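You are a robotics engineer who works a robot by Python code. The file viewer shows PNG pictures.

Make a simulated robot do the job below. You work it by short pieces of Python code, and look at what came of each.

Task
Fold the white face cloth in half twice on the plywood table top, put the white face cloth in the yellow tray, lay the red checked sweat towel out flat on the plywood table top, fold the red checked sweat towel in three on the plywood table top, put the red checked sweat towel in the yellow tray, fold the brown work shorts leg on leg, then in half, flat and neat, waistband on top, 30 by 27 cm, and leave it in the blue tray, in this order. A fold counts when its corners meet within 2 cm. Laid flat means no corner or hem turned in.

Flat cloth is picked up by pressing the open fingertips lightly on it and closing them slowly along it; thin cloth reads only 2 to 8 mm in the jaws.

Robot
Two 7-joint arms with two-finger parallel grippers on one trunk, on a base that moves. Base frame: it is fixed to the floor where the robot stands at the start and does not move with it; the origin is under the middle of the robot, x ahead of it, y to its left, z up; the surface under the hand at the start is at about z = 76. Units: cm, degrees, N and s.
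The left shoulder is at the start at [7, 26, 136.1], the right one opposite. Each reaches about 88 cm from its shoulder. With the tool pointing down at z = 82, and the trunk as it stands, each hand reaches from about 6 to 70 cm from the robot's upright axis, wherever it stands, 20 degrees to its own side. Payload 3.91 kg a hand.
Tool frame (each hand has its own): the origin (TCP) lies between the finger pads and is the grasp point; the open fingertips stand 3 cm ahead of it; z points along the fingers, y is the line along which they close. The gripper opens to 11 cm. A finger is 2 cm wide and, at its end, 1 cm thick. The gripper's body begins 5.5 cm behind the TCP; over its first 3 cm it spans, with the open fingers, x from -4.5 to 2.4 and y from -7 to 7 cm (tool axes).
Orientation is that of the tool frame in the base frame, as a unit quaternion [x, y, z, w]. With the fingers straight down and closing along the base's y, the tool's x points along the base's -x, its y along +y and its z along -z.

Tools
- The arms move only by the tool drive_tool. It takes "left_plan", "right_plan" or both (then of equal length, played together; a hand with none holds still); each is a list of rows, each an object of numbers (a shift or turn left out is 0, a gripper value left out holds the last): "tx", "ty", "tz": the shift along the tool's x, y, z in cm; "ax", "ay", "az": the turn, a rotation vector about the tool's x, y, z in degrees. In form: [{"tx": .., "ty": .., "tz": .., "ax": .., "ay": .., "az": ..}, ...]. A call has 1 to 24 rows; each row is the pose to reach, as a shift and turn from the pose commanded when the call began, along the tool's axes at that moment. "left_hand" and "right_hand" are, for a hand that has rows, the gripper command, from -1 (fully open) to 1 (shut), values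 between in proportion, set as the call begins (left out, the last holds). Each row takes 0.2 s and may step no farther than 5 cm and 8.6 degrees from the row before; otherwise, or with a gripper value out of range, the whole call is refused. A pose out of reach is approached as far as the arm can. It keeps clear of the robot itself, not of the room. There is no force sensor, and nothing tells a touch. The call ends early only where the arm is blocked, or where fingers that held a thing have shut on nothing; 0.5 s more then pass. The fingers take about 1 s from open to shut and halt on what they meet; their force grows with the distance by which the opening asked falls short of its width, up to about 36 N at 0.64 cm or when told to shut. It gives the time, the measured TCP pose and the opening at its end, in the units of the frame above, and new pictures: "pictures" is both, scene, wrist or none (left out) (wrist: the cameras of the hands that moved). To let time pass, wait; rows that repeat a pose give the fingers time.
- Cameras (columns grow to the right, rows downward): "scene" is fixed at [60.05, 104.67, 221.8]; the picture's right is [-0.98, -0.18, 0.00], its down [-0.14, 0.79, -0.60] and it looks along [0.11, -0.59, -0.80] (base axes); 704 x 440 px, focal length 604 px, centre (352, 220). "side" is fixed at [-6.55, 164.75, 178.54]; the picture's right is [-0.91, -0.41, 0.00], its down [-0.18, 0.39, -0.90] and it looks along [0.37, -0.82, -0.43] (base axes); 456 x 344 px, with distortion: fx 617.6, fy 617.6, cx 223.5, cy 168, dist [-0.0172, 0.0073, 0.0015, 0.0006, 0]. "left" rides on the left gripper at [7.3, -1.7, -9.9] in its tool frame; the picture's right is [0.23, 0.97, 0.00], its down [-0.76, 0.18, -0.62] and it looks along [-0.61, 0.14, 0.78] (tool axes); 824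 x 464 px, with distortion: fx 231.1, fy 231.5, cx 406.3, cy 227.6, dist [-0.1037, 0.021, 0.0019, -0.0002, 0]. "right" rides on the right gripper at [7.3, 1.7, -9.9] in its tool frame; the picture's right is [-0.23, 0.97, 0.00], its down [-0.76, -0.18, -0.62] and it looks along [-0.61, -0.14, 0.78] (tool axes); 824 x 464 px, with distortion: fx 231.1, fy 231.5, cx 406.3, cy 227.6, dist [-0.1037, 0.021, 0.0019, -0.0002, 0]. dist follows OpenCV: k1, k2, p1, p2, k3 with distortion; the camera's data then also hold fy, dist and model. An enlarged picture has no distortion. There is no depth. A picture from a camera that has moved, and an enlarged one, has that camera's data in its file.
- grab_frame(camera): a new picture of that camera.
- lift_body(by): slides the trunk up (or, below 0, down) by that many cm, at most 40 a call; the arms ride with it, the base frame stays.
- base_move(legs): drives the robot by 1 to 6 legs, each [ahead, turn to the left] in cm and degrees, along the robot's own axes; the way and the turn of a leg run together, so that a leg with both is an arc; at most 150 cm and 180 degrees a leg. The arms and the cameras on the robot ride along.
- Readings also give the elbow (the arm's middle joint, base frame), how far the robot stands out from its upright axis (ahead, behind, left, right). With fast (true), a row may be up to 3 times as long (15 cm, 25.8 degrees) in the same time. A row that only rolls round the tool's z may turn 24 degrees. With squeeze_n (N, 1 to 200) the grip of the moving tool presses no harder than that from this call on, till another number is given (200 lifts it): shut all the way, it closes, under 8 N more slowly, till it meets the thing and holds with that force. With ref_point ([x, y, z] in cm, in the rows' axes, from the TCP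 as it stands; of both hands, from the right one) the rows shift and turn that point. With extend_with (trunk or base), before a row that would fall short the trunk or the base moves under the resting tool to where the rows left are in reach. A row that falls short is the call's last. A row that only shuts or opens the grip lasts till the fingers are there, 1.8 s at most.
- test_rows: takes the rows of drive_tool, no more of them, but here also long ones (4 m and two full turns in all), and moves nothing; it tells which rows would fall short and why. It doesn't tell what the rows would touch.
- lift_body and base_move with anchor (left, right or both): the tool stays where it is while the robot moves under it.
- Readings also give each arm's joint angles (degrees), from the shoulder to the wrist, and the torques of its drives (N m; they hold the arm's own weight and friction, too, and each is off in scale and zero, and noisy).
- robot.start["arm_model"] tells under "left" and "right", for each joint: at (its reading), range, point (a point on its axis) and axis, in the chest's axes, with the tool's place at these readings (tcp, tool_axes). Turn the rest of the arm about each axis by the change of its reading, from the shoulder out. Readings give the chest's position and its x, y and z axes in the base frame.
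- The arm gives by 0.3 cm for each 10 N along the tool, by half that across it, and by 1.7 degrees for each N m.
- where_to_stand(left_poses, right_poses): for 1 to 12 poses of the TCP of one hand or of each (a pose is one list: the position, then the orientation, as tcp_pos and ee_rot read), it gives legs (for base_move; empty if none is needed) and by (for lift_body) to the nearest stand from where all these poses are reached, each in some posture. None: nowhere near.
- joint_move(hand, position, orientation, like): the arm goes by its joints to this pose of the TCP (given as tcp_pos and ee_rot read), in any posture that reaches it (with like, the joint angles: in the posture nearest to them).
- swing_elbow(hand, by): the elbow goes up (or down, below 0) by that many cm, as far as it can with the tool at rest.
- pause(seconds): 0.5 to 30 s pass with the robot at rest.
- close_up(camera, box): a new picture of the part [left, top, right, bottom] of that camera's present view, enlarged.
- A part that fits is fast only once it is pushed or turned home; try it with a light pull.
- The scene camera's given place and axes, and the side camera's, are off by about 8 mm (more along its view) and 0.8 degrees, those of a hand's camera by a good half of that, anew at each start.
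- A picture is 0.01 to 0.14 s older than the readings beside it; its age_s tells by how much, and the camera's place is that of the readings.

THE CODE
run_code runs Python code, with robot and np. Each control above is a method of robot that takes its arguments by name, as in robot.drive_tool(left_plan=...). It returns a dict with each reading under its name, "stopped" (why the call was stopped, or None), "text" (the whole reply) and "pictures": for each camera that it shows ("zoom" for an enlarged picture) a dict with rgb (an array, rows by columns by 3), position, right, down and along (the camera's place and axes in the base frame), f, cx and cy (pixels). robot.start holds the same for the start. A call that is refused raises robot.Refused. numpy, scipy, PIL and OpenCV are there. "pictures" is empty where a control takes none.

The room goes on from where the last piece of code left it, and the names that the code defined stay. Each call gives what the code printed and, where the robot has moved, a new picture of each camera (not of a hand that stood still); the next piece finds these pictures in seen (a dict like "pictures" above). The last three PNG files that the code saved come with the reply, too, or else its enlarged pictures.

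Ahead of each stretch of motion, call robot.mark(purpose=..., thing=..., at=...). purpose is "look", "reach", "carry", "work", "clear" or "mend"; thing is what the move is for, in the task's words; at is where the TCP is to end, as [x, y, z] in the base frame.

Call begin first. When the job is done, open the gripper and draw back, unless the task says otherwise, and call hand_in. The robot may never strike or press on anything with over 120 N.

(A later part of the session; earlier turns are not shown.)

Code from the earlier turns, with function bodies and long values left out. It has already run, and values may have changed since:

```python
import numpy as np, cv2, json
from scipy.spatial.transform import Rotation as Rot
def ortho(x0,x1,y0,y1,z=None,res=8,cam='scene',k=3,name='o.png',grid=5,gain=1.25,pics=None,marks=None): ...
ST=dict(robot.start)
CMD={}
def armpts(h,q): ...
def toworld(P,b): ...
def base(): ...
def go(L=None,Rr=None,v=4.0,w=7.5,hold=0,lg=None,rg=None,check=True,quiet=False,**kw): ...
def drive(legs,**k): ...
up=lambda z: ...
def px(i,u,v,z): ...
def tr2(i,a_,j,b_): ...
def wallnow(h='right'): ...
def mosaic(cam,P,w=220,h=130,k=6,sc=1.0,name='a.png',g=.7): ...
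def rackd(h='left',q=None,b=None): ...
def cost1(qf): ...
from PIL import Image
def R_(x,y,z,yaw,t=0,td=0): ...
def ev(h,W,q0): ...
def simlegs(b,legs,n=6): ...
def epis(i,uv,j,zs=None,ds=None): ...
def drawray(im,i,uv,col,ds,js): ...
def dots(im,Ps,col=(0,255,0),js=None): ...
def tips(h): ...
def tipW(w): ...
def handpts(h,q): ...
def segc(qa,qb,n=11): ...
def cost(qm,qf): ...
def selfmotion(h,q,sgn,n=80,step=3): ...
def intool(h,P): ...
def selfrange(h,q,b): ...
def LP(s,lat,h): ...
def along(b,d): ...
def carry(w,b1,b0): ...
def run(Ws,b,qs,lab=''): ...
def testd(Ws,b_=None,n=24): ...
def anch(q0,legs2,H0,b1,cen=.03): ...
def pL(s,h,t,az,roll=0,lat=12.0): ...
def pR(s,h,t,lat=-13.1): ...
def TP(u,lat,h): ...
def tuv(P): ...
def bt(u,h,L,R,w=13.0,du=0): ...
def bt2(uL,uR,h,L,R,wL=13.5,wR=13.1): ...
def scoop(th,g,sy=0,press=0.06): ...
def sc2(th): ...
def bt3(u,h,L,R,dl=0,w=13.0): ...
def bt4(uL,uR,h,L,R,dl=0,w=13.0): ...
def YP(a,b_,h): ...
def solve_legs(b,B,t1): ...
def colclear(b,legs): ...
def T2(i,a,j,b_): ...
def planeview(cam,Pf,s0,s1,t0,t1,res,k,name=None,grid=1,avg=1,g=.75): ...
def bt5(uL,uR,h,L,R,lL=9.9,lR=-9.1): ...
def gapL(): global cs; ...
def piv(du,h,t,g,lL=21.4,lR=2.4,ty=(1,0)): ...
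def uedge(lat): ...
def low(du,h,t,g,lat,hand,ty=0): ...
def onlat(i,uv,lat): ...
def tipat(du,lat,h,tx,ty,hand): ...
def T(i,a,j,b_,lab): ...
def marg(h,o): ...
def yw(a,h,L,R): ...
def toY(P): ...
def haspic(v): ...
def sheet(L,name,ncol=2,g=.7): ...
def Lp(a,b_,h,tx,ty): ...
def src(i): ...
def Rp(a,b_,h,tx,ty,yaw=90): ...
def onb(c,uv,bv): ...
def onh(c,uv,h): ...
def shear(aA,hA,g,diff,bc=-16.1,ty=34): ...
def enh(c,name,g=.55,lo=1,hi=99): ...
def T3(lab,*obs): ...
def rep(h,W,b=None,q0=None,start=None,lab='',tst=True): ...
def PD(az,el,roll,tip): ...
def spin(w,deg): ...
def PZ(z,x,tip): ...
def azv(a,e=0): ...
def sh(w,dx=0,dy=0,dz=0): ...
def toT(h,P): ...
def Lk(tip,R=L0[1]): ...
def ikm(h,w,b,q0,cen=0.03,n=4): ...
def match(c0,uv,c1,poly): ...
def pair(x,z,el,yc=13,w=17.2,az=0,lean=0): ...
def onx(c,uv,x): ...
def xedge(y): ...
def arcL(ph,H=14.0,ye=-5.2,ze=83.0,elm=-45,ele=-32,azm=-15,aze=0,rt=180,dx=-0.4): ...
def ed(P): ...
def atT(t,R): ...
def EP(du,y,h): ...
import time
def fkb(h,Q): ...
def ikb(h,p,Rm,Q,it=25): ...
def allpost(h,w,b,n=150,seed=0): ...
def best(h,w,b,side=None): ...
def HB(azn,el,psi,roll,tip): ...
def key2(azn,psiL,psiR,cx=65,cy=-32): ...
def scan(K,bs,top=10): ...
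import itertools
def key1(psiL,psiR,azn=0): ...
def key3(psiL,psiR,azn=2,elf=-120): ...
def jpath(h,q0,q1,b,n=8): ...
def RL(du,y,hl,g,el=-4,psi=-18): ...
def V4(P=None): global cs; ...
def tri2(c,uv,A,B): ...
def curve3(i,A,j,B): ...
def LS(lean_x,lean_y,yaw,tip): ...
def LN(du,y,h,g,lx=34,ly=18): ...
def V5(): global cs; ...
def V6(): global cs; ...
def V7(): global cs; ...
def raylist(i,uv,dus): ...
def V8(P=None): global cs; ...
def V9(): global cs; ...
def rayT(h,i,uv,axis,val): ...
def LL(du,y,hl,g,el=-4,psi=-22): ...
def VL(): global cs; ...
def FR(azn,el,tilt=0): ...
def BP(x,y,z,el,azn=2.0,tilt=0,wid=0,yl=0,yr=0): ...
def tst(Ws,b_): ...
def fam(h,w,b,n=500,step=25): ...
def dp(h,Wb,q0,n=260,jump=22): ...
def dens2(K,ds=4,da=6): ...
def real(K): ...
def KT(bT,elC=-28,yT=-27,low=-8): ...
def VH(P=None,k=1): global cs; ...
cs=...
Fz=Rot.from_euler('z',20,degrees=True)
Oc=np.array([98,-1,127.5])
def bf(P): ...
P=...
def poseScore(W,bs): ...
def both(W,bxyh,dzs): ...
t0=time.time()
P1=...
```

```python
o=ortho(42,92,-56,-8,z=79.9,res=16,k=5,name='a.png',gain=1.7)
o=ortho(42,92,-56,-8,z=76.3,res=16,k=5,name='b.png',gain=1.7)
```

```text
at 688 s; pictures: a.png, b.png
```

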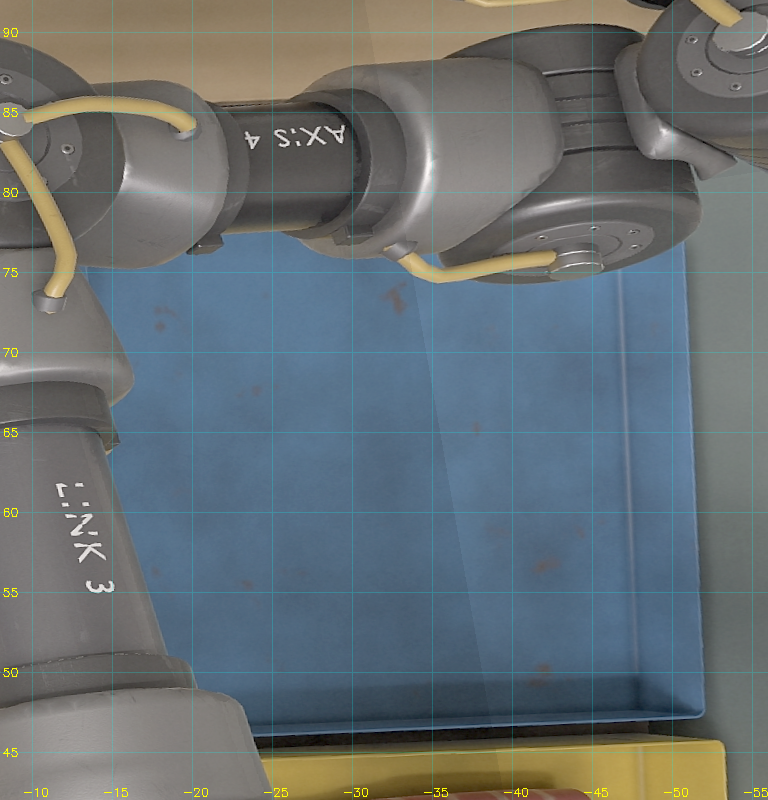

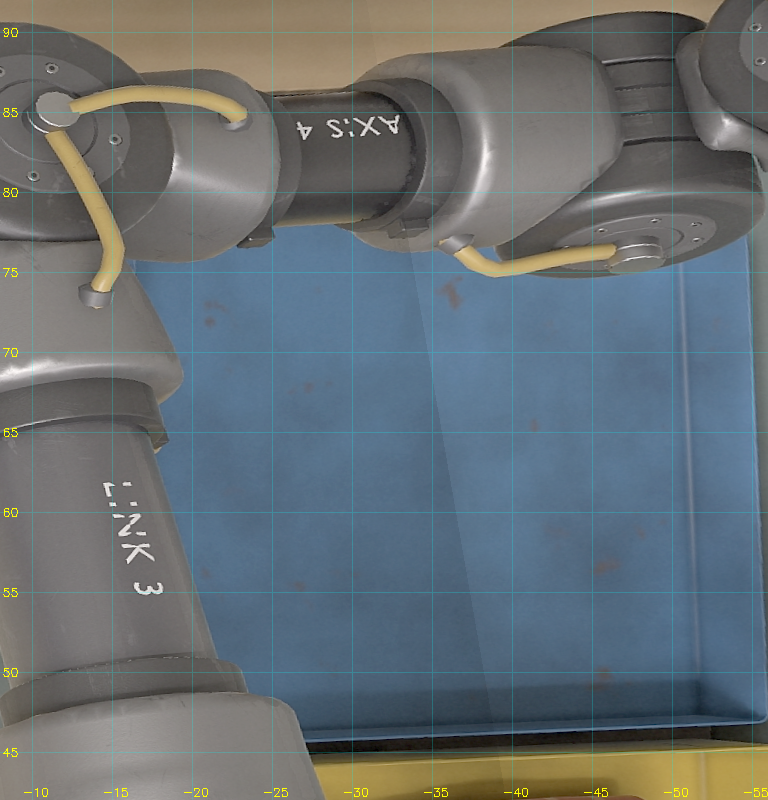

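```python
def yO(x): return -28.2+(x-72)*0.042
def TP_(x,z,el,dy=0,azn=2.4,**k): return BP(x,yO(x)+dy,z,el,azn,**k)
b1=base(); qs=[ST['left_joint angles'],ST['right_joint angles']]
cur=(CMD['left'],CMD['right'])
for leg in ([0,-23],[-3,-24],[-7,-24]):
    bT=simlegs(b1,[leg],20)[-1]; bT=tuple(float(x) for x in bT)
    for low in(-5,-12):
        bl=bT[:3]+(low,)
        K=[(TP_(98,127.5,-30),bT),(TP_(86,120.5,-35),bT),(TP_(68,111,-50),bT),(TP_(58,100.5,-62),bT),(TP_(63,93,-78),bl),(TP_(70,87,-92),bl),(TP_(75.5,80,-104),bl)]
        Dn=dens2([(cur,b1)]+K,4,6)
        r=[dp(h,[(d[0][i],d[1]) for d in Dn],qs[i],n=200,jump=26) for i,h in enumerate(('left','right'))]
        D2=dens2([(cur,b1)]+K,6.5,12)
        print(leg,low,np.round(bT,1),r[0][:2],r[1][:2],len(Dn),len(D2),real(D2[:24])[:170])
```

```text
[0, -23] -5 [ 30.8   6.7 -22.7   5.8] (-99, 22) (-99, 18) 25 18 left hand would fall short: row 6, 7, 8, 9, 10, 11, 12, 13, 14, 15, 16, 17, 18 (row 6: the arm would meet the robot's body; short by 1.2 cm and 1.0 degrees; another postu
[0, -23] -12 [ 30.8   6.7 -22.7   5.8] (-99, 25) (-99, 18) 26 18 left hand would fall short: row 6, 7, 8, 9, 10, 11, 12, 13, 14, 15, 16, 17, 18 (row 6: the arm would meet the robot's body; short by 1.2 cm and 1.0 degrees; another postu
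[-3, -24] -5 [ 27.9   7.3 -23.7   5.8] (-99, 23) (-99, 25) 26 18 left hand would fall short: row 8, 9, 10, 13, 14, 15, 16, 17, 18 (row 8: the arm would meet the robot's body; short by 4.8 cm and 4.0 degrees; another posture of the arm 
[-3, -24] -12 [ 27.9   7.3 -23.7   5.8] (-99, 25) (-5, 27) 27 18 left hand would fall short: row 8, 9, 10, 13, 14, 15, 16, 17, 18 (row 8: the arm would meet the robot's body; short by 4.8 cm and 4.0 degrees; another posture of the arm 
[-7, -24] -5 [ 24.    8.1 -23.7   5.8] (-99, 23) (-99, 25) 27 19 left hand would fall short: row 15, 16, 17, 18, 19 (row 15: the arm would meet the robot's body; short by 3.3 cm and 8.0 degrees; another posture of the arm reaches the l
[-7, -24] -12 [ 24.    8.1 -23.7   5.8] (-99, 25) (-99, 27) 28 19 left hand would fall short: row 14, 15, 16, 17, 18, 19 (row 14: the arm would meet the robot's body; short by 1.0 cm and 1.0 degrees; another posture of the arm reaches t
at 688 s; pictures: scene, side
```

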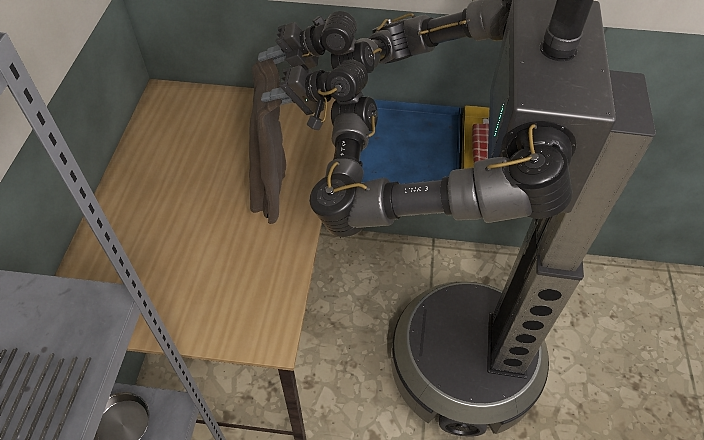

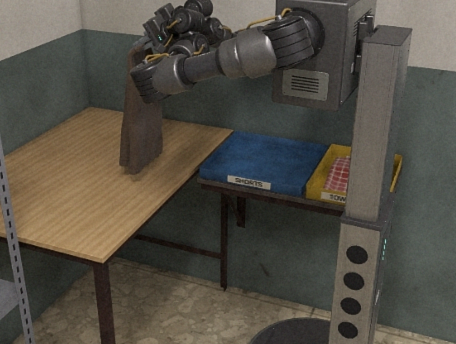

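```python
bT=(26,7.6,-23.7,5.8); bl=bT[:3]+(-6,)
for lab,W,b_ in[('T1',TP_(97,127.5,-30),bT),('T3',TP_(68,111,-50),bT),('T4',TP_(58,100.5,-62),bT),('T4low el-45',TP_(58,100.5,-45),bl),('T5',TP_(66,91,-75),bl),('T6 -90',TP_(75.5,80,-90),bl),('T6',TP_(75.5,80,-104),bl)]:
    print(lab)
    for i,h in enumerate(('left','right')): fam(h,W[i],b_,step=35)
```

```text
T1
    l [  50  -22  -25   78   63  -60 -115] m 0 body 11 wall 37 [ 62   3 122]
    l [ 55  -6 -47  81  49 -76 -79] m 16 body 14 wall 37 [ 69  10 122]
    l [ 62   5 -51  85 -12 -81 -14] m 27 body 18 wall 37 [ 75  16 126]
    l [ 69   6 -55  81 -45 -77  21] m 29 body 19 wall 37 [ 77  16 130]
    l [ 84   7 -75  78 -62 -64  56] m 21 body 20 wall 37 [ 78  15 139]
    l [ 105    2 -112   79  -57  -42   87] m 24 body 19 wall 37 [ 76  12 150]
    r [  53  -22   -1   75   38  -61 -139] m 0 body 12 wall 22 [ 55 -18 123]
    r [  52   -9  -17   77   18  -68 -104] m 14 body 14 wall 22 [ 53 -25 121]
    r [ 55   1 -27  78  -7 -69 -69] m 24 body 16 wall 21 [ 52 -32 123]
    r [ 63  10 -40  76 -31 -65 -34] m 33 body 20 wall 15 [ 52 -37 127]
    r [ 79  17 -67  74 -43 -53   2] m 39 body 22 wall 11 [ 52 -41 136]
    r [  98   15 -103   75  -40  -37   33] m 38 body 22 wall 12 [ 53 -40 147]
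    r [ 114    4 -139   76  -28  -25   61] m 7 body 19 wall 18 [ 54 -34 155]
T3
    l [  27  -21  -36  100  -80 -114   40] m 1 body 5 wall 37 [ 53   8 112]
    l [  34   -9  -55  104  -43 -107   25] m 8 body 8 wall 37 [ 60  12 112]
    l [  42   -4  -71  106   -8 -105    8] m 10 body 11 wall 37 [ 65  13 115]
    l [  52   -2  -88  105   27 -105   -9] m 9 body 14 wall 37 [ 68  12 119]
    l [  62   -6 -105  102   63 -109  -25] m 5 body 15 wall 37 [ 70   9 124]
    r [ 17 -17  19 126 -51 -98 -84] m 6 body 5 wall 22 [ 38 -15 108]
    r [ 13   1  -4 127 -16 -97 -90] m 17 body 10 wall 22 [ 33 -24 106]
    r [ 18  17 -27 127  20 -97 -98] m 17 body 16 wall 19 [ 31 -34 108]
    r [  32   30  -55  126   55  -98 -104] m 16 body 21 wall 11 [ 33 -42 114]
    r [  85   35 -100  125  -83  -54   72] m 1 body 26 wall 3 [ 44 -50 139]
    r [ 107   24 -135  126  -54  -51   76] m 11 body 23 wall 8 [ 48 -45 150]
T4
    l [  24  -14  -56   95  -71 -102   58] m 8 body 5 wall 37 [ 53  11 110]
    l [ 29  -8 -69  99 -36 -98  36] m 14 body 7 wall 37 [ 57  14 110]
    l [ 34  -5 -82 100   2 -97  14] m 17 body 9 wall 37 [ 60  14 111]
    l [ 40  -7 -96  99  40 -99 -10] m 15 body 9 wall 37 [ 61  12 113]
    l [  46  -12 -109   94   76 -103  -31] m 7 body 10 wall 37 [ 62   8 116]
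    r [  6 -20  33 128 -68 -95 -83] m 2 body 5 wall 22 [ 33 -11 106]
    r [ -2  -2   7 128 -31 -94 -89] m 15 body 10 wall 22 [ 24 -19 104]
    r [ -1  17 -17 128   6 -94 -95] m 15 body 16 wall 22 [ 20 -30 106]
    r [  11   33  -45  128   41  -94 -101] m 15 body 20 wall 14 [ 22 -40 110]
    r [  32   41  -80  128   75  -96 -106] m 8 body 20 wall 7 [ 28 -46 116]
    r [  75   37 -108  127  -83  -58   73] m 0 body 23 wall 3 [ 42 -50 133]
    r [  96   23 -144  128  -53  -56   77] m 3 body 23 wall 7 [ 49 -45 143]
T4low el-45
   none
   none
T5
    l [ 20 -14 -39  98 -23 -97  -4] m 8 body 5 wall 37 [52 13 97]
    l [ 23 -10 -52  99  15 -97 -27] m 12 body 6 wall 37 [54 14 97]
    l [ 28 -10 -63  96  51 -98 -50] m 13 body 7 wall 37 [56 13 98]
    l [ 65  -5 -83  90 -83 -48 109] m 0 body 16 wall 37 [ 72   9 115]
    l [  91  -12 -119   96  -53  -27  128] m 10 body 17 wall 37 [ 72   4 130]
    r [  20  -11   11  110  -56 -114  -74] m 0 body 6 wall 20 [ 39 -19  96]
    r [  18    4  -11  112  -19 -111  -87] m 4 body 11 wall 22 [ 35 -27  95]
    r [  23   16  -32  112   18 -111 -100] m 4 body 15 wall 19 [ 34 -34  97]
    r [  34   25  -56  110   53 -114 -113] m 1 body 19 wall 13 [ 36 -40 102]
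    r [  83   27 -103  107  -83  -33   58] m 0 body 24 wall 6 [ 48 -46 125]
    r [ 103   15 -139  110  -54  -23   67] m 8 body 22 wall 11 [ 52 -41 136]
T6 -90
    l [ 25 -20 -10  68 -18 -81 -29] m 3 body 5 wall 37 [54  9 99]
    l [ 31 -13 -17  62 -49 -73   7] m 9 body 7 wall 37 [ 59  11 100]
    l [ 44  -4 -45  57 -63 -50  42] m 19 body 12 wall 37 [ 66  13 105]
    l [ 59   1 -80  59 -56 -25  68] m 23 body 16 wall 37 [ 72  13 111]
    l [  75   -2 -116   65  -38   -5   94] m 20 body 18 wall 37 [ 74  10 119]
    r [  43  -15  -17   42   77  -72 -170] m 1 body 10 wall 22 [ 51 -20 106]
    r [ 41   2 -22  57 -48 -93 -52] m 21 body 13 wall 19 [ 46 -30 103]
    r [ 36   2 -27  64 -13 -96 -82] m 19 body 12 wall 22 [ 45 -29 101]
    r [  36    1  -35   63   24  -95 -111] m 19 body 12 wall 22 [ 45 -28 101]
    r [ 55   4 -45  41 -77 -70 -12] m 6 body 17 wall 17 [ 51 -33 110]
    r [ 66   5 -80  41 -78 -39   6] m 6 body 18 wall 19 [ 54 -33 115]
    r [  76    2 -117   48  -68   -9   25] m 15 body 19 wall 20 [ 56 -32 120]
T6
    l [ 33 -22   8  53 -35 -85 -21] m 0 body 7 wall 37 [ 57   7 102]
    l [ 43 -13  -9  39 -64 -65  17] m 10 body 11 wall 37 [ 64  10 105]
    l [ 53  -7 -45  35 -68 -32  42] m 15 body 14 wall 37 [ 69  10 109]
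    l [ 62  -3 -81  42 -60  -3  65] m 19 body 16 wall 37 [ 71  10 113]
    l [  74   -3 -117   52  -38   16   92] m 19 body 17 wall 37 [ 74  10 118]
    r [ 77 -22 135  36  34  50 113] m 0 body 15 wall 22 [ 58 -21 120]
    r [  60  -18  -15    4   52  -71 -144] m 1 body 14 wall 22 [ 57 -21 115]
    r [ 50  -4 -25  35 -35 -95 -65] m 19 body 14 wall 20 [ 52 -28 108]
    r [ 46  -4 -31  43   1 -99 -96] m 16 body 13 wall 22 [ 50 -27 106]
at 688 s; pictures: none, as the robot has not moved
```

```python
def KF(bT,low,e3=-42,e4=-55,e5=-70,e6=-95):
    bl=bT[:3]+(low,)
    return [(TP_(96,127.5,-30),bT),(TP_(84,120.5,-35),bT),(TP_(68,111,e3),bT),(TP_(58,100,e4),bT),(TP_(67,91,e5),bT),(TP_(67,91,e5),bl),(TP_(75,80,e6),bl)]
for leg in ([-8,-18],[-12,-18],[-12,-23],[-16,-20]):
    for strt in (0,1):
        legs=[[leg[0],0],[0,leg[1]]] if strt else [leg]
        bT=tuple(float(x) for x in simlegs(b1,legs,20)[-1])
        K=KF(bT,-8)
        Dn=dens2([(cur,b1)]+K,4,6)
        r=[dp(h,[(d[0][i],d[1]) for d in Dn],qs[i],n=200,jump=28) for i,h in enumerate(('left','right'))]
        D2=dens2([(cur,b1)]+K,6.5,12)
        print(legs,np.round(bT,1),r[0][:2],r[1][:2],len(Dn),len(D2),real(D2[:24])[:150])
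```

```text
[[-8, -18]] [ 22.9   7.9 -17.7   5.8] (11, 30) (6, 30) 30 21 every row is in reach
[[-8, 0], [0, -18]] [ 22.8   6.7 -17.7   5.8] (14, 30) (6, 30) 30 21 every row is in reach
[[-12, -18]] [ 19.    8.5 -17.7   5.8] (4, 31) (9, 31) 31 21 every row is in reach
[[-12, 0], [0, -18]] [ 18.8   6.6 -17.7   5.8] (8, 31) (9, 31) 31 21 every row is in reach
[[-12, -23]] [ 19.1   9.  -22.7   5.8] (14, 31) (12, 31) 31 21 every row is in reach
[[-12, 0], [0, -23]] [ 18.8   6.6 -22.7   5.8] (18, 31) (11, 31) 31 21 every row is in reach
[[-16, -20]] [ 15.1   9.4 -19.7   5.8] (-99, 31) (-99, 31) 32 22 left hand would fall short: row 22 (row 22: the arm is stretched; short by 0.6 cm and 1.0 degrees; the last pose is in reach with the trunk moved by -
[[-16, 0], [0, -20]] [ 14.8   6.6 -19.7   5.8] (6, 32) (-99, 31) 32 22 right hand would fall short: row 22 (row 22: the arm is stretched; short by 0.8 cm and 1.0 degrees; the last pose is in reach with the trunk moved by
at 688 s; pictures: scene, side
```

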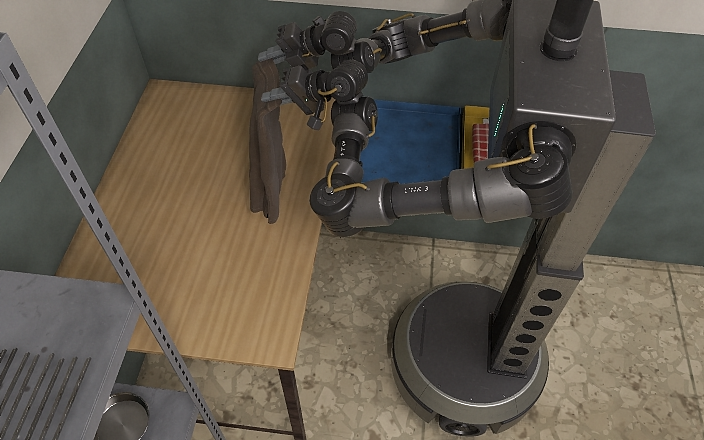

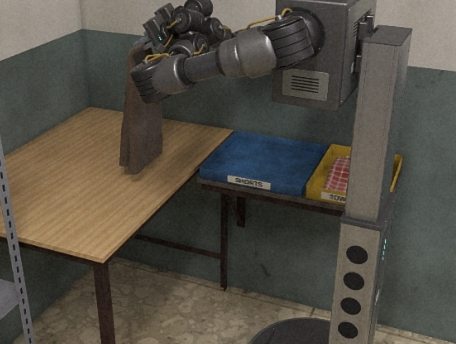

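```python
leg=[-10,-21]
print(colclear(base(),[leg]), min((toworld(armpts('right',ST['right_joint angles'])[0],bb)[:,1]+52).min() for bb in simlegs(base(),[leg])))
robot.mark(purpose='carry',thing='brown work shorts',at=[float(x) for x in TP_(96,126,-30)[1][0]])
drive([leg])
print(wallnow(),rackd())
bT=base(); cur=(CMD['left'],CMD['right'])
D2=dens2([(cur,bT)]+KF(bT,-8),6.5,12); print(real(D2[:24])[:200])
VH()
```

```text
12.1 14.814341943637707
l tip [ 80.81 -16.35 127.45] err [0. 0. 0.] [0. 0. 0.] gap 0.57 q [ 68   5 -83 103  61 -98 -58] el [69.8, 17.9, 128.2]
r tip [ 79.87 -30.32 127.7 ] err [0. 0. 0.] [0. 0. 0.] gap 0.63 q [  56   17  -61  108   64  -93 -102] el [44.3, -37.6, 122.8]
t 690.4 base (20.8, 8.5, -21.2, 5.8) stopped None
15.6 51.2
left hand would fall short: row 18 (row 18: the arm would meet the robot's body; short by 2.2 cm and 0.0 degrees; another posture of the arm reaches the last pose; with extend_with the robot looks for
at 697 s; pictures: scene, right, left, side, a.png
```

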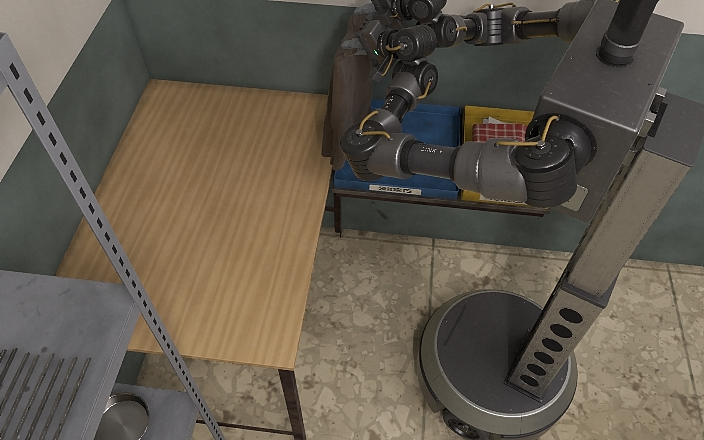

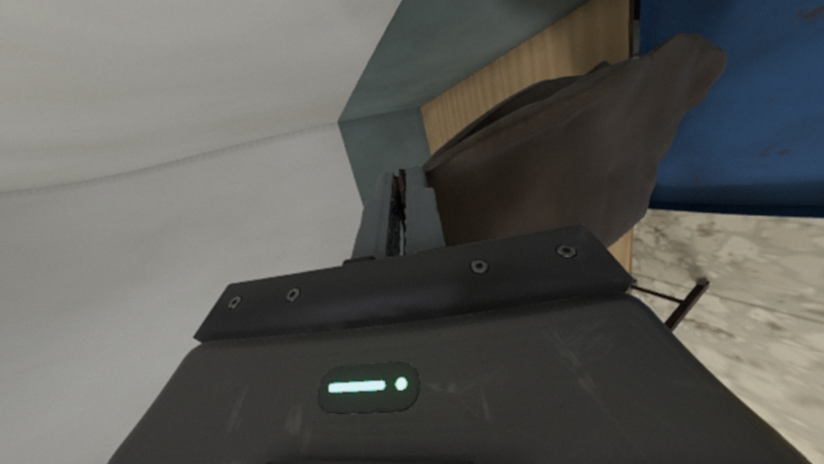

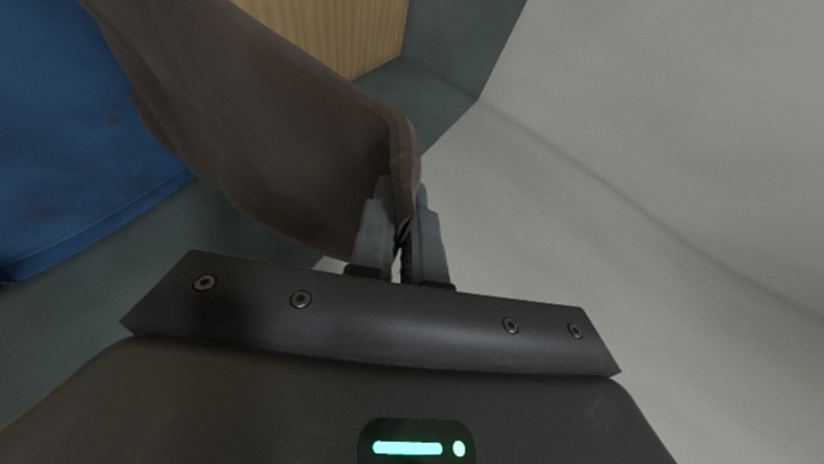

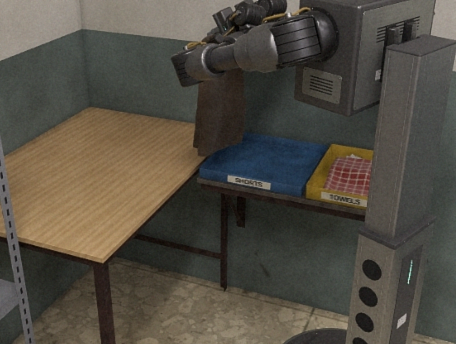

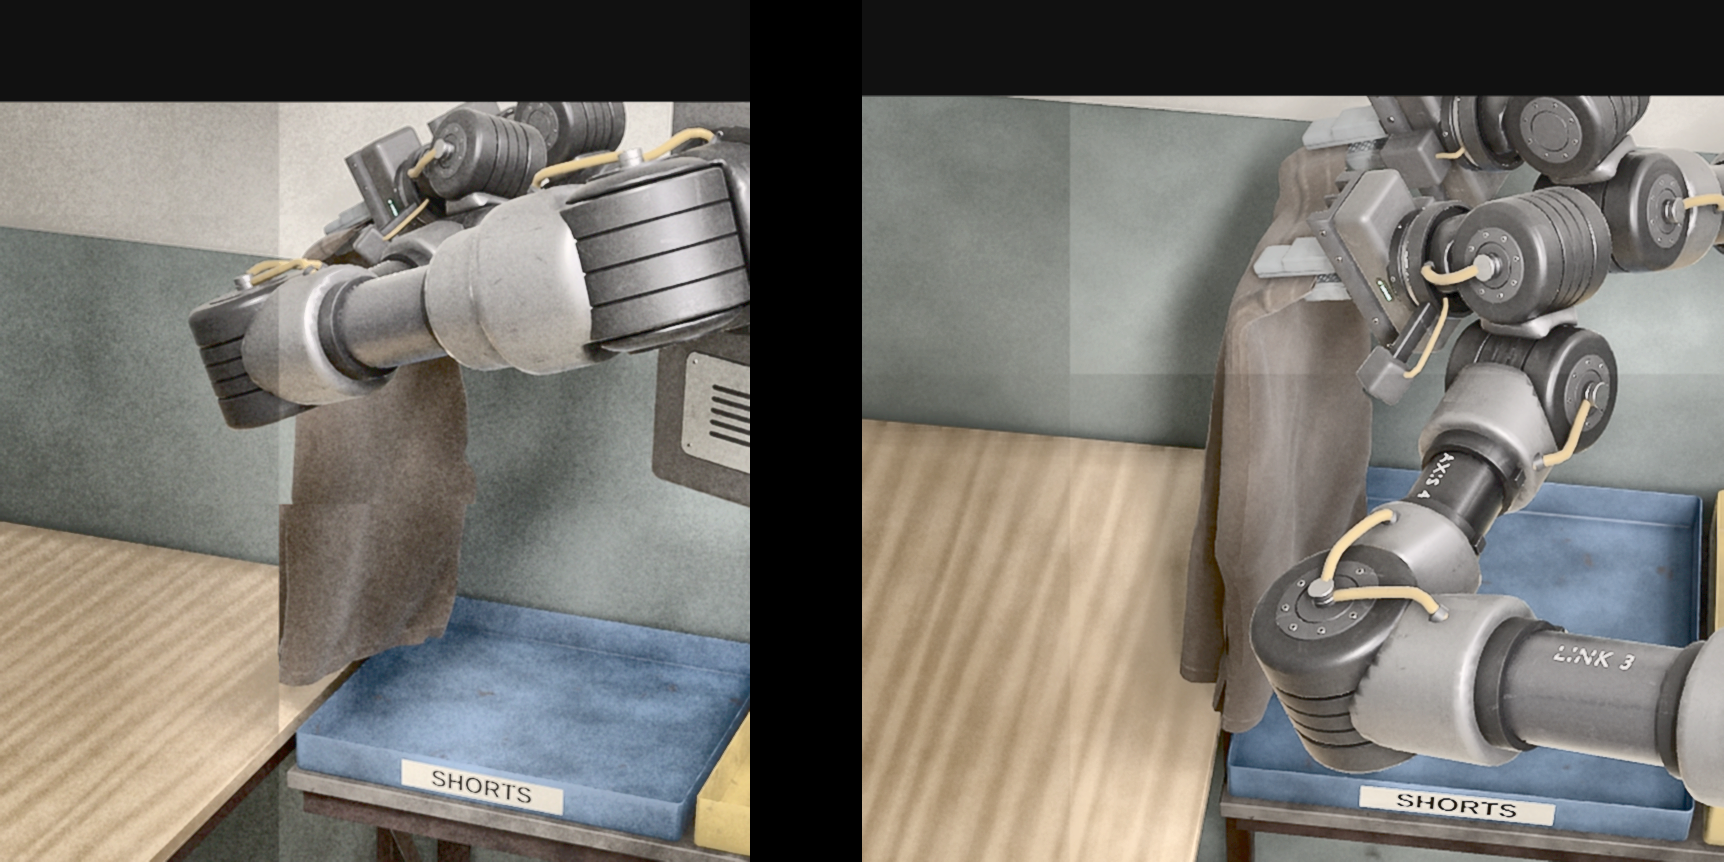

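```python
W=[TP_(97.5,127.3,-26),TP_(95,125.5,-28),TP_(89.5,123.7,-31),TP_(84,121.2,-35),TP_(78,116.8,-38)]
print(testd(W)[:200])
robot.mark(purpose='work',thing='brown work shorts',at=[float(x) for x in W[-1][1][0]])
go([w[0] for w in W],[w[1] for w in W],v=[2.6,2.2,2.2,2.2,2.2],w=5)
print(wallnow())
time.sleep(1.5)
def VT(P=(90,-31,82)):
    global cs
    P=np.array(P,float)
    cs=[mosaic('side',P,w=120,h=100,k=6,sc=1.05,name=None),mosaic('scene',P,w=120,h=110,k=6,sc=1.0,name=None),mosaic('right',P+[0,-6,4],w=330,h=260,k=3,sc=.75,name=None),mosaic('left',P+[-3,4,8],w=330,h=260,k=3,sc=.75,name=None)]
    for c in cs: c['rgb']=enh(c,None,g=.6)
    sheet(cs,'a.png',g=.8)
VT()
```

```text
every row is in reach
l tip [ 77.96 -21.   116.63] err [-0.05  0.01  0.06] [ 0.  -0.2 -0.2] gap 0.57 q [ 55  -6 -80  86  70 -89 -65] el [62.8, 12.4, 121.0]
r tip [ 77.88 -34.88 117.01] err [-0.13  0.01 -0.04] [-0.  -0.3  0.2] gap 0.63 q [  30    4  -20  107   29  -81 -113] el [37.4, -27.2, 110.7]
t 700.9 base (20.7, 8.5, -21.1, 5.9) stopped None
20.1
at 702 s; pictures: scene, right, left, side, a.png
```

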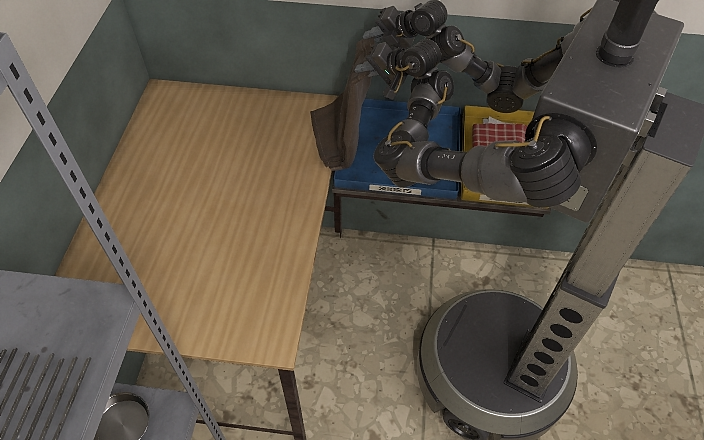

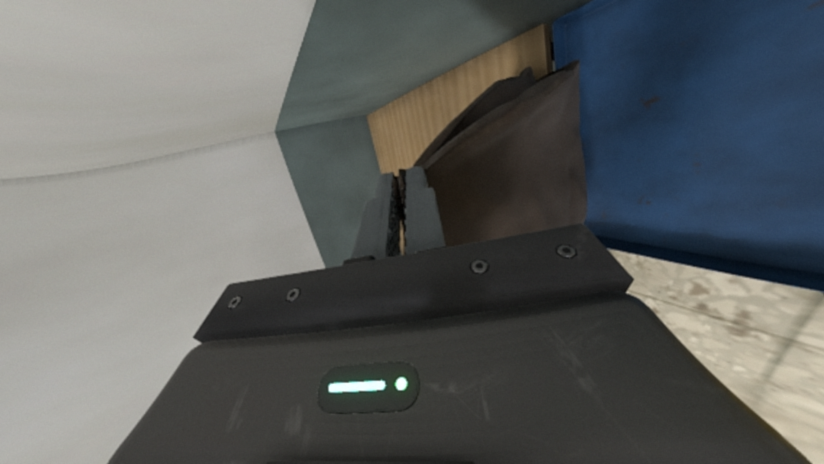

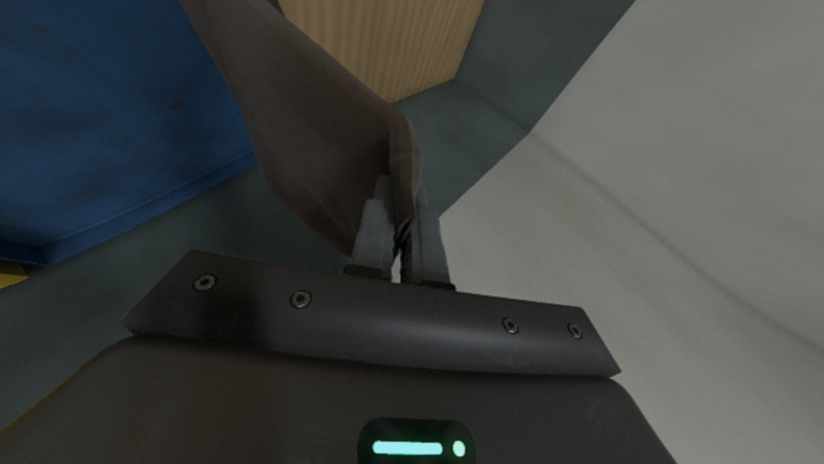

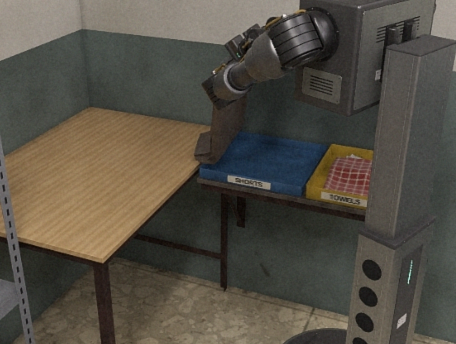

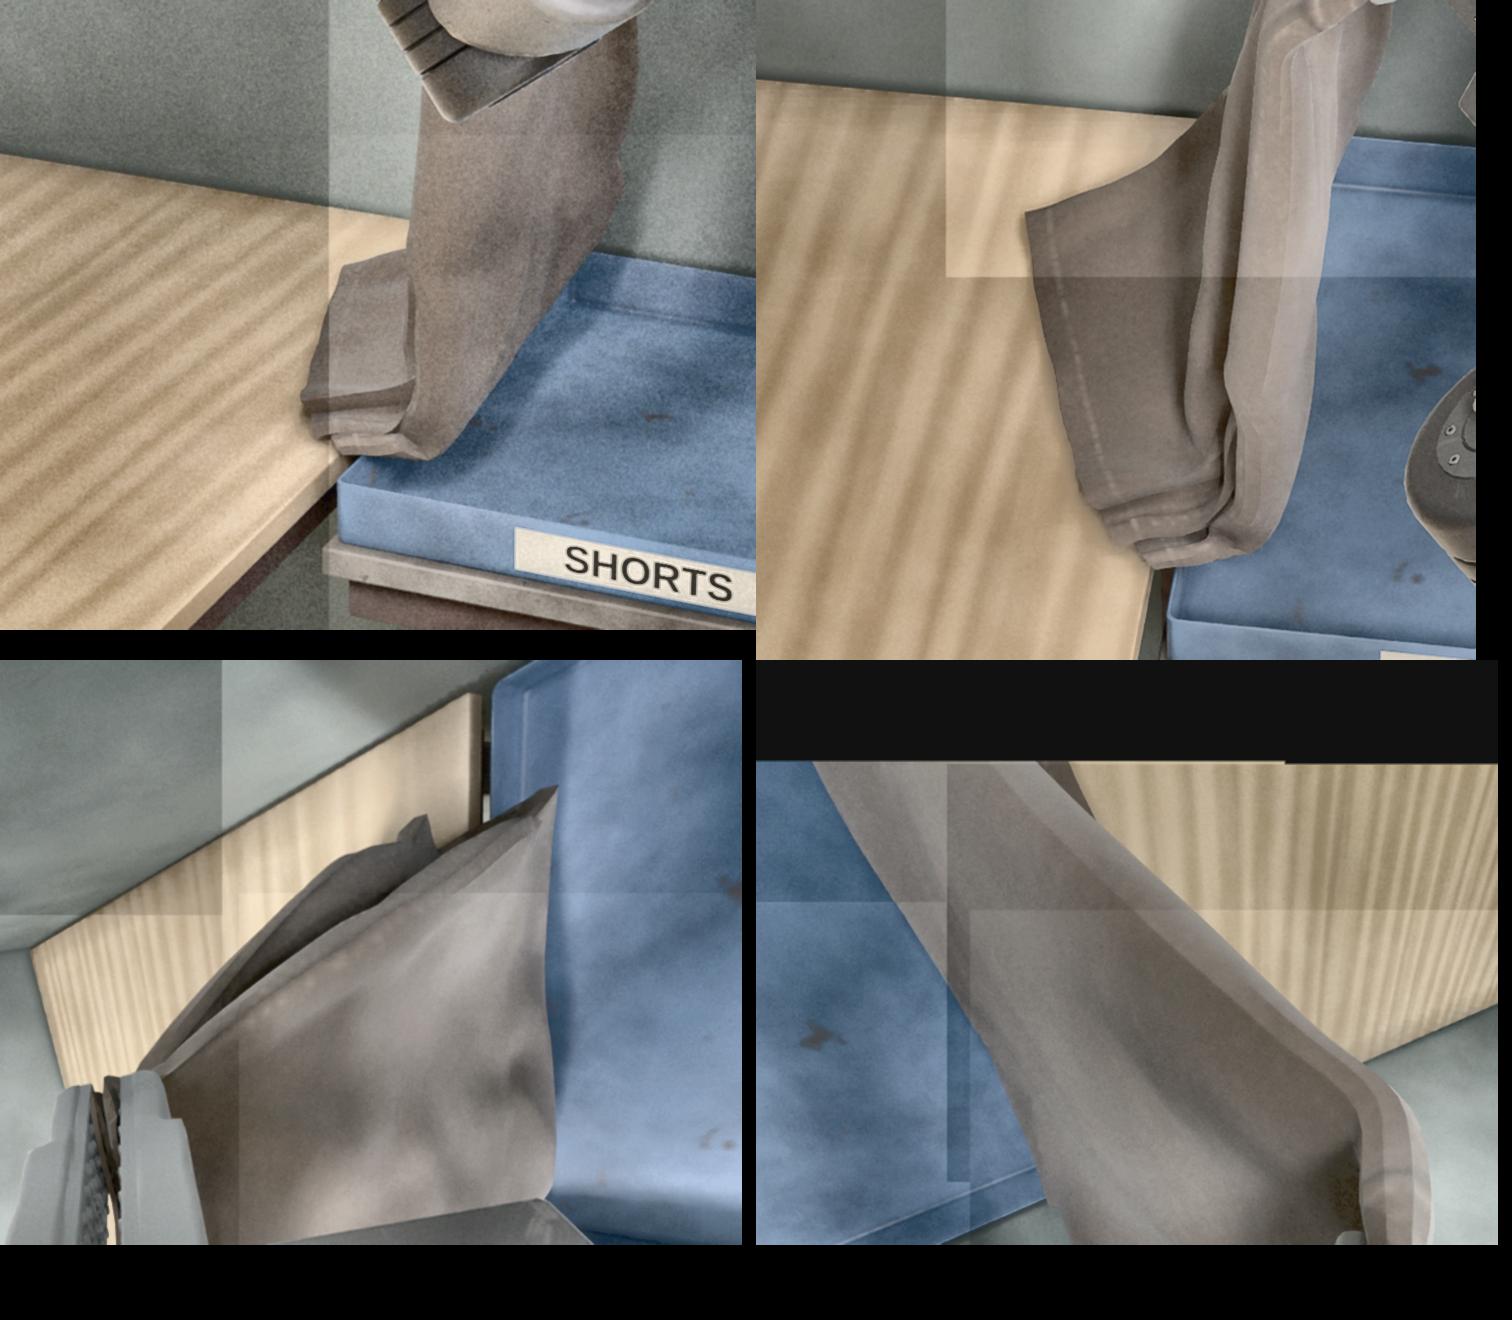

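```python
o=ortho(72,102,-54,-10,z=80.8,res=22,k=6,name=None,gain=1.7)
im=enh(dict(rgb=o['raw']),None,g=.55)
for x in range(75,102,5): cv2.line(im,(0,int((102-x)*22)),(12,int((102-x)*22)),(255,255,0),1); cv2.putText(im,str(x),(14,int((102-x)*22)+4),0,.45,(255,255,0),1)
for y in range(-50,-10,5): cv2.line(im,(int((-10-y)*22),0),(int((-10-y)*22),12),(255,255,0),1); cv2.putText(im,str(y),(int((-10-y)*22)-12,26),0,.45,(255,255,0),1)
Image.fromarray(im).save('b.png')
for lab,a in [('L outer',(0,(343,266),1,(1027,212))),('L pleat',(0,(302,398),1,(1088,500))),('L inner',(0,(316,435),1,(1112,543))),('R inner',(0,(340,452),1,(1155,568))),('R bend',(0,(430,460),1,(1250,552))),('Rbend outer',(0,(577,272),2,(557,787)))]:
    P,e=tr2(*a); print(lab,P.round(1),e)
cs=[mosaic('side',(87,-20,82),w=44,h=36,k=6,sc=2.9,name=None),mosaic('scene',(87,-20,82),w=44,h=36,k=6,sc=2.9,name=None)]
for c in cs: c['rgb']=enh(c,None,g=.6)
sheet(cs,'a.png',g=.8);
```

```text
L outer [ 97.2 -40.8  80.2] 0.15
L pleat [ 89.1 -19.   81.6] 0.04
L inner [ 87.6 -17.7  80.1] 0.09
R inner [ 85.1 -16.1  80.2] 0.04
R bend [ 80.5 -18.6  79.5] 0.04
Rbend outer [ 81.8 -43.6  81.3] 0.4
at 702 s; pictures: b.png, a.png
```

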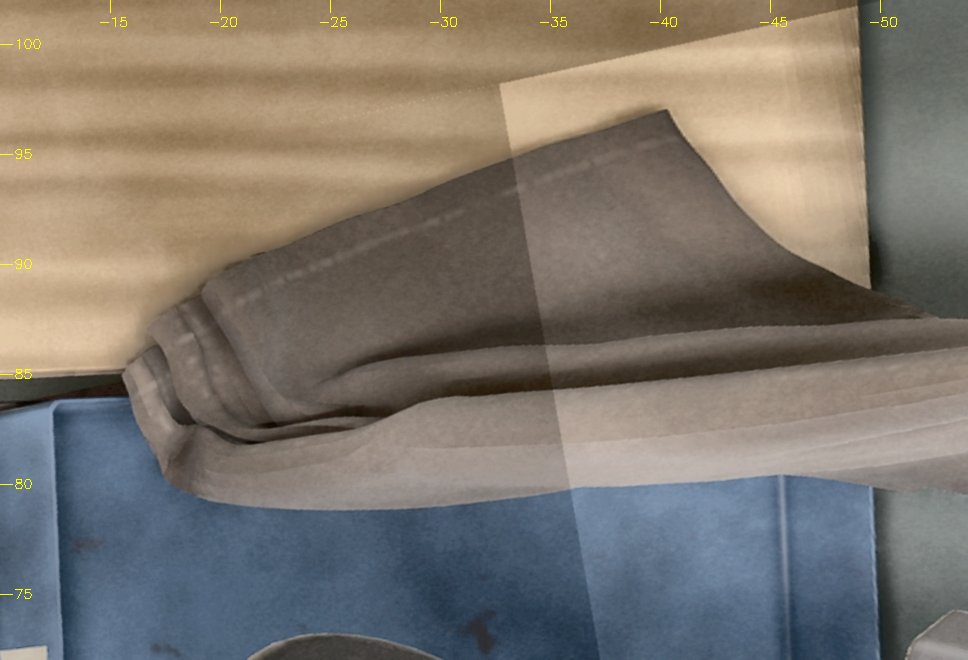

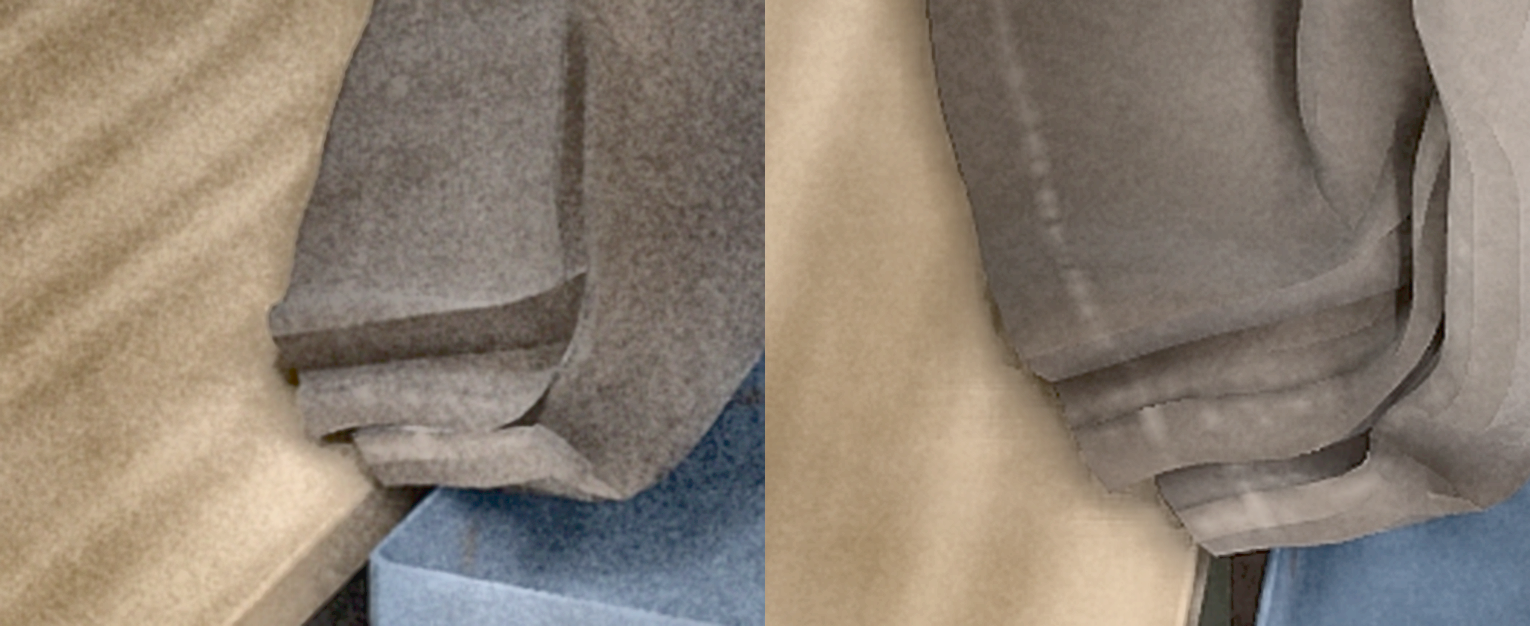

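```python
W=[TP_(70,112,-42),TP_(63,108,-48)]
print(testd(W)[:200])
go([w[0] for w in W],[w[1] for w in W],v=2.0,w=5)
print(wallnow())
VT((78,-31,80))
```

```text
every row is in reach
l tip [ 62.86 -21.63 107.75] err [-0.1  -0.01  0.03] [0.1 0.2 0.2] gap 0.57 q [ 47  -5 -84  99   6 -99   5] el [60.1, 14.4, 116.7]
r tip [ 62.99 -35.42 108.29] err [-0.06  0.09  0.  ] [ 0.2 -0.4  0.2] gap 0.63 q [  13   20  -28  125   38  -88 -110] el [23.8, -33.1, 107.6]
t 705.9 base (20.7, 8.5, -21.1, 5.9) stopped None
20.1
at 707 s; pictures: scene, right, left, side, a.png
```

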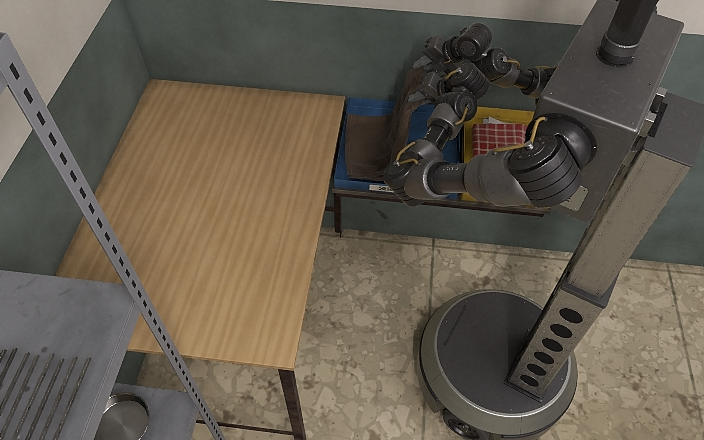

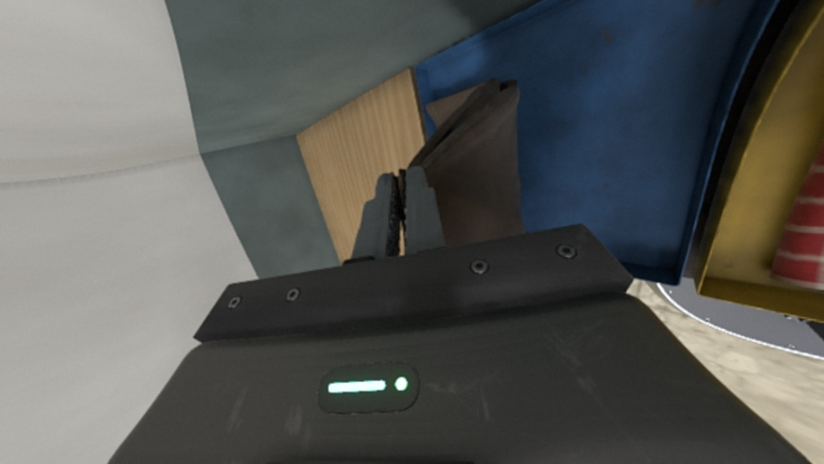

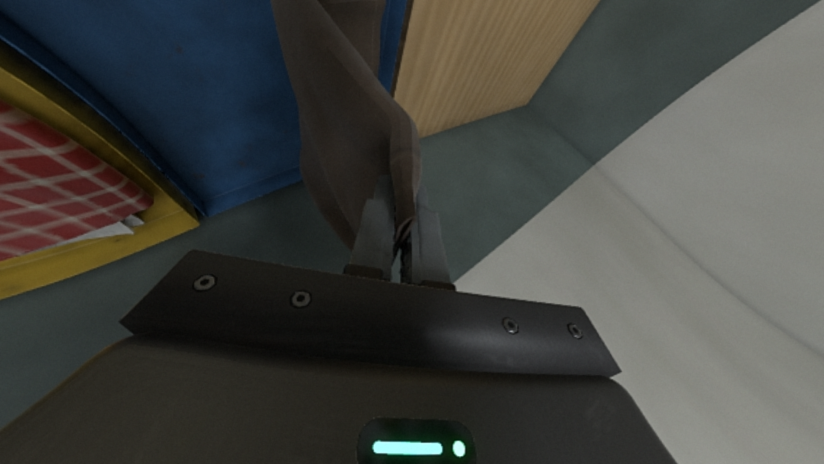

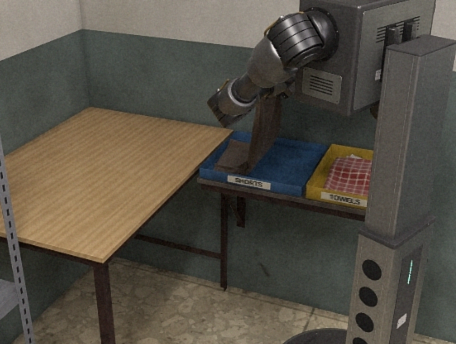

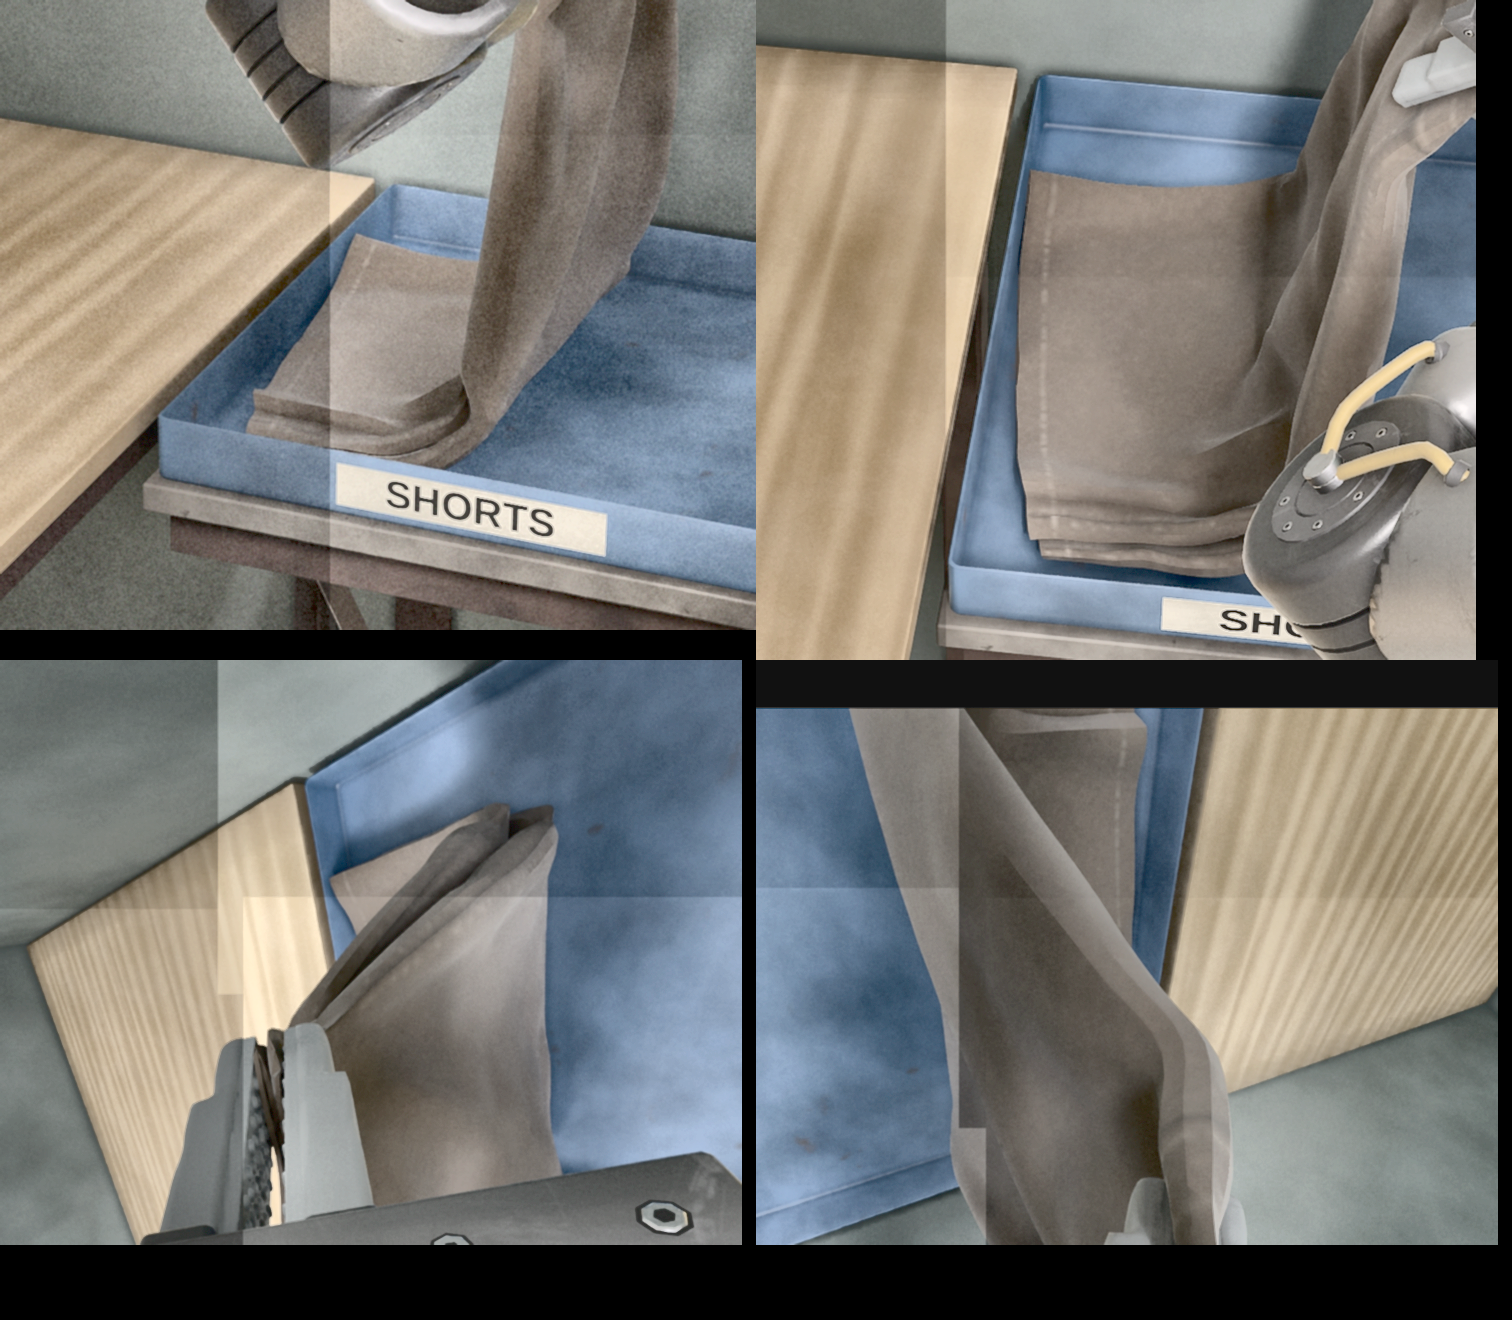

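```python
cs=[mosaic('side',(77,-21,78),w=44,h=34,k=6,sc=2.8,name=None),mosaic('scene',(77,-21,78),w=44,h=34,k=6,sc=2.8,name=None),mosaic('right',(76,-44,78),w=110,h=86,k=6,sc=1.1,name=None),mosaic('scene',(77,-43,78),w=44,h=34,k=6,sc=2.8,name=None),mosaic('left',(79,-23,78),w=100,h=78,k=6,sc=1.22,name=None),mosaic('side',(77,-42,78),w=44,h=34,k=6,sc=2.8,name=None)]
for c in cs: c['rgb']=enh(c,None,g=.6)
sheet(cs,'a.png',g=.8);
```

```text
at 707 s; pictures: a.png
```

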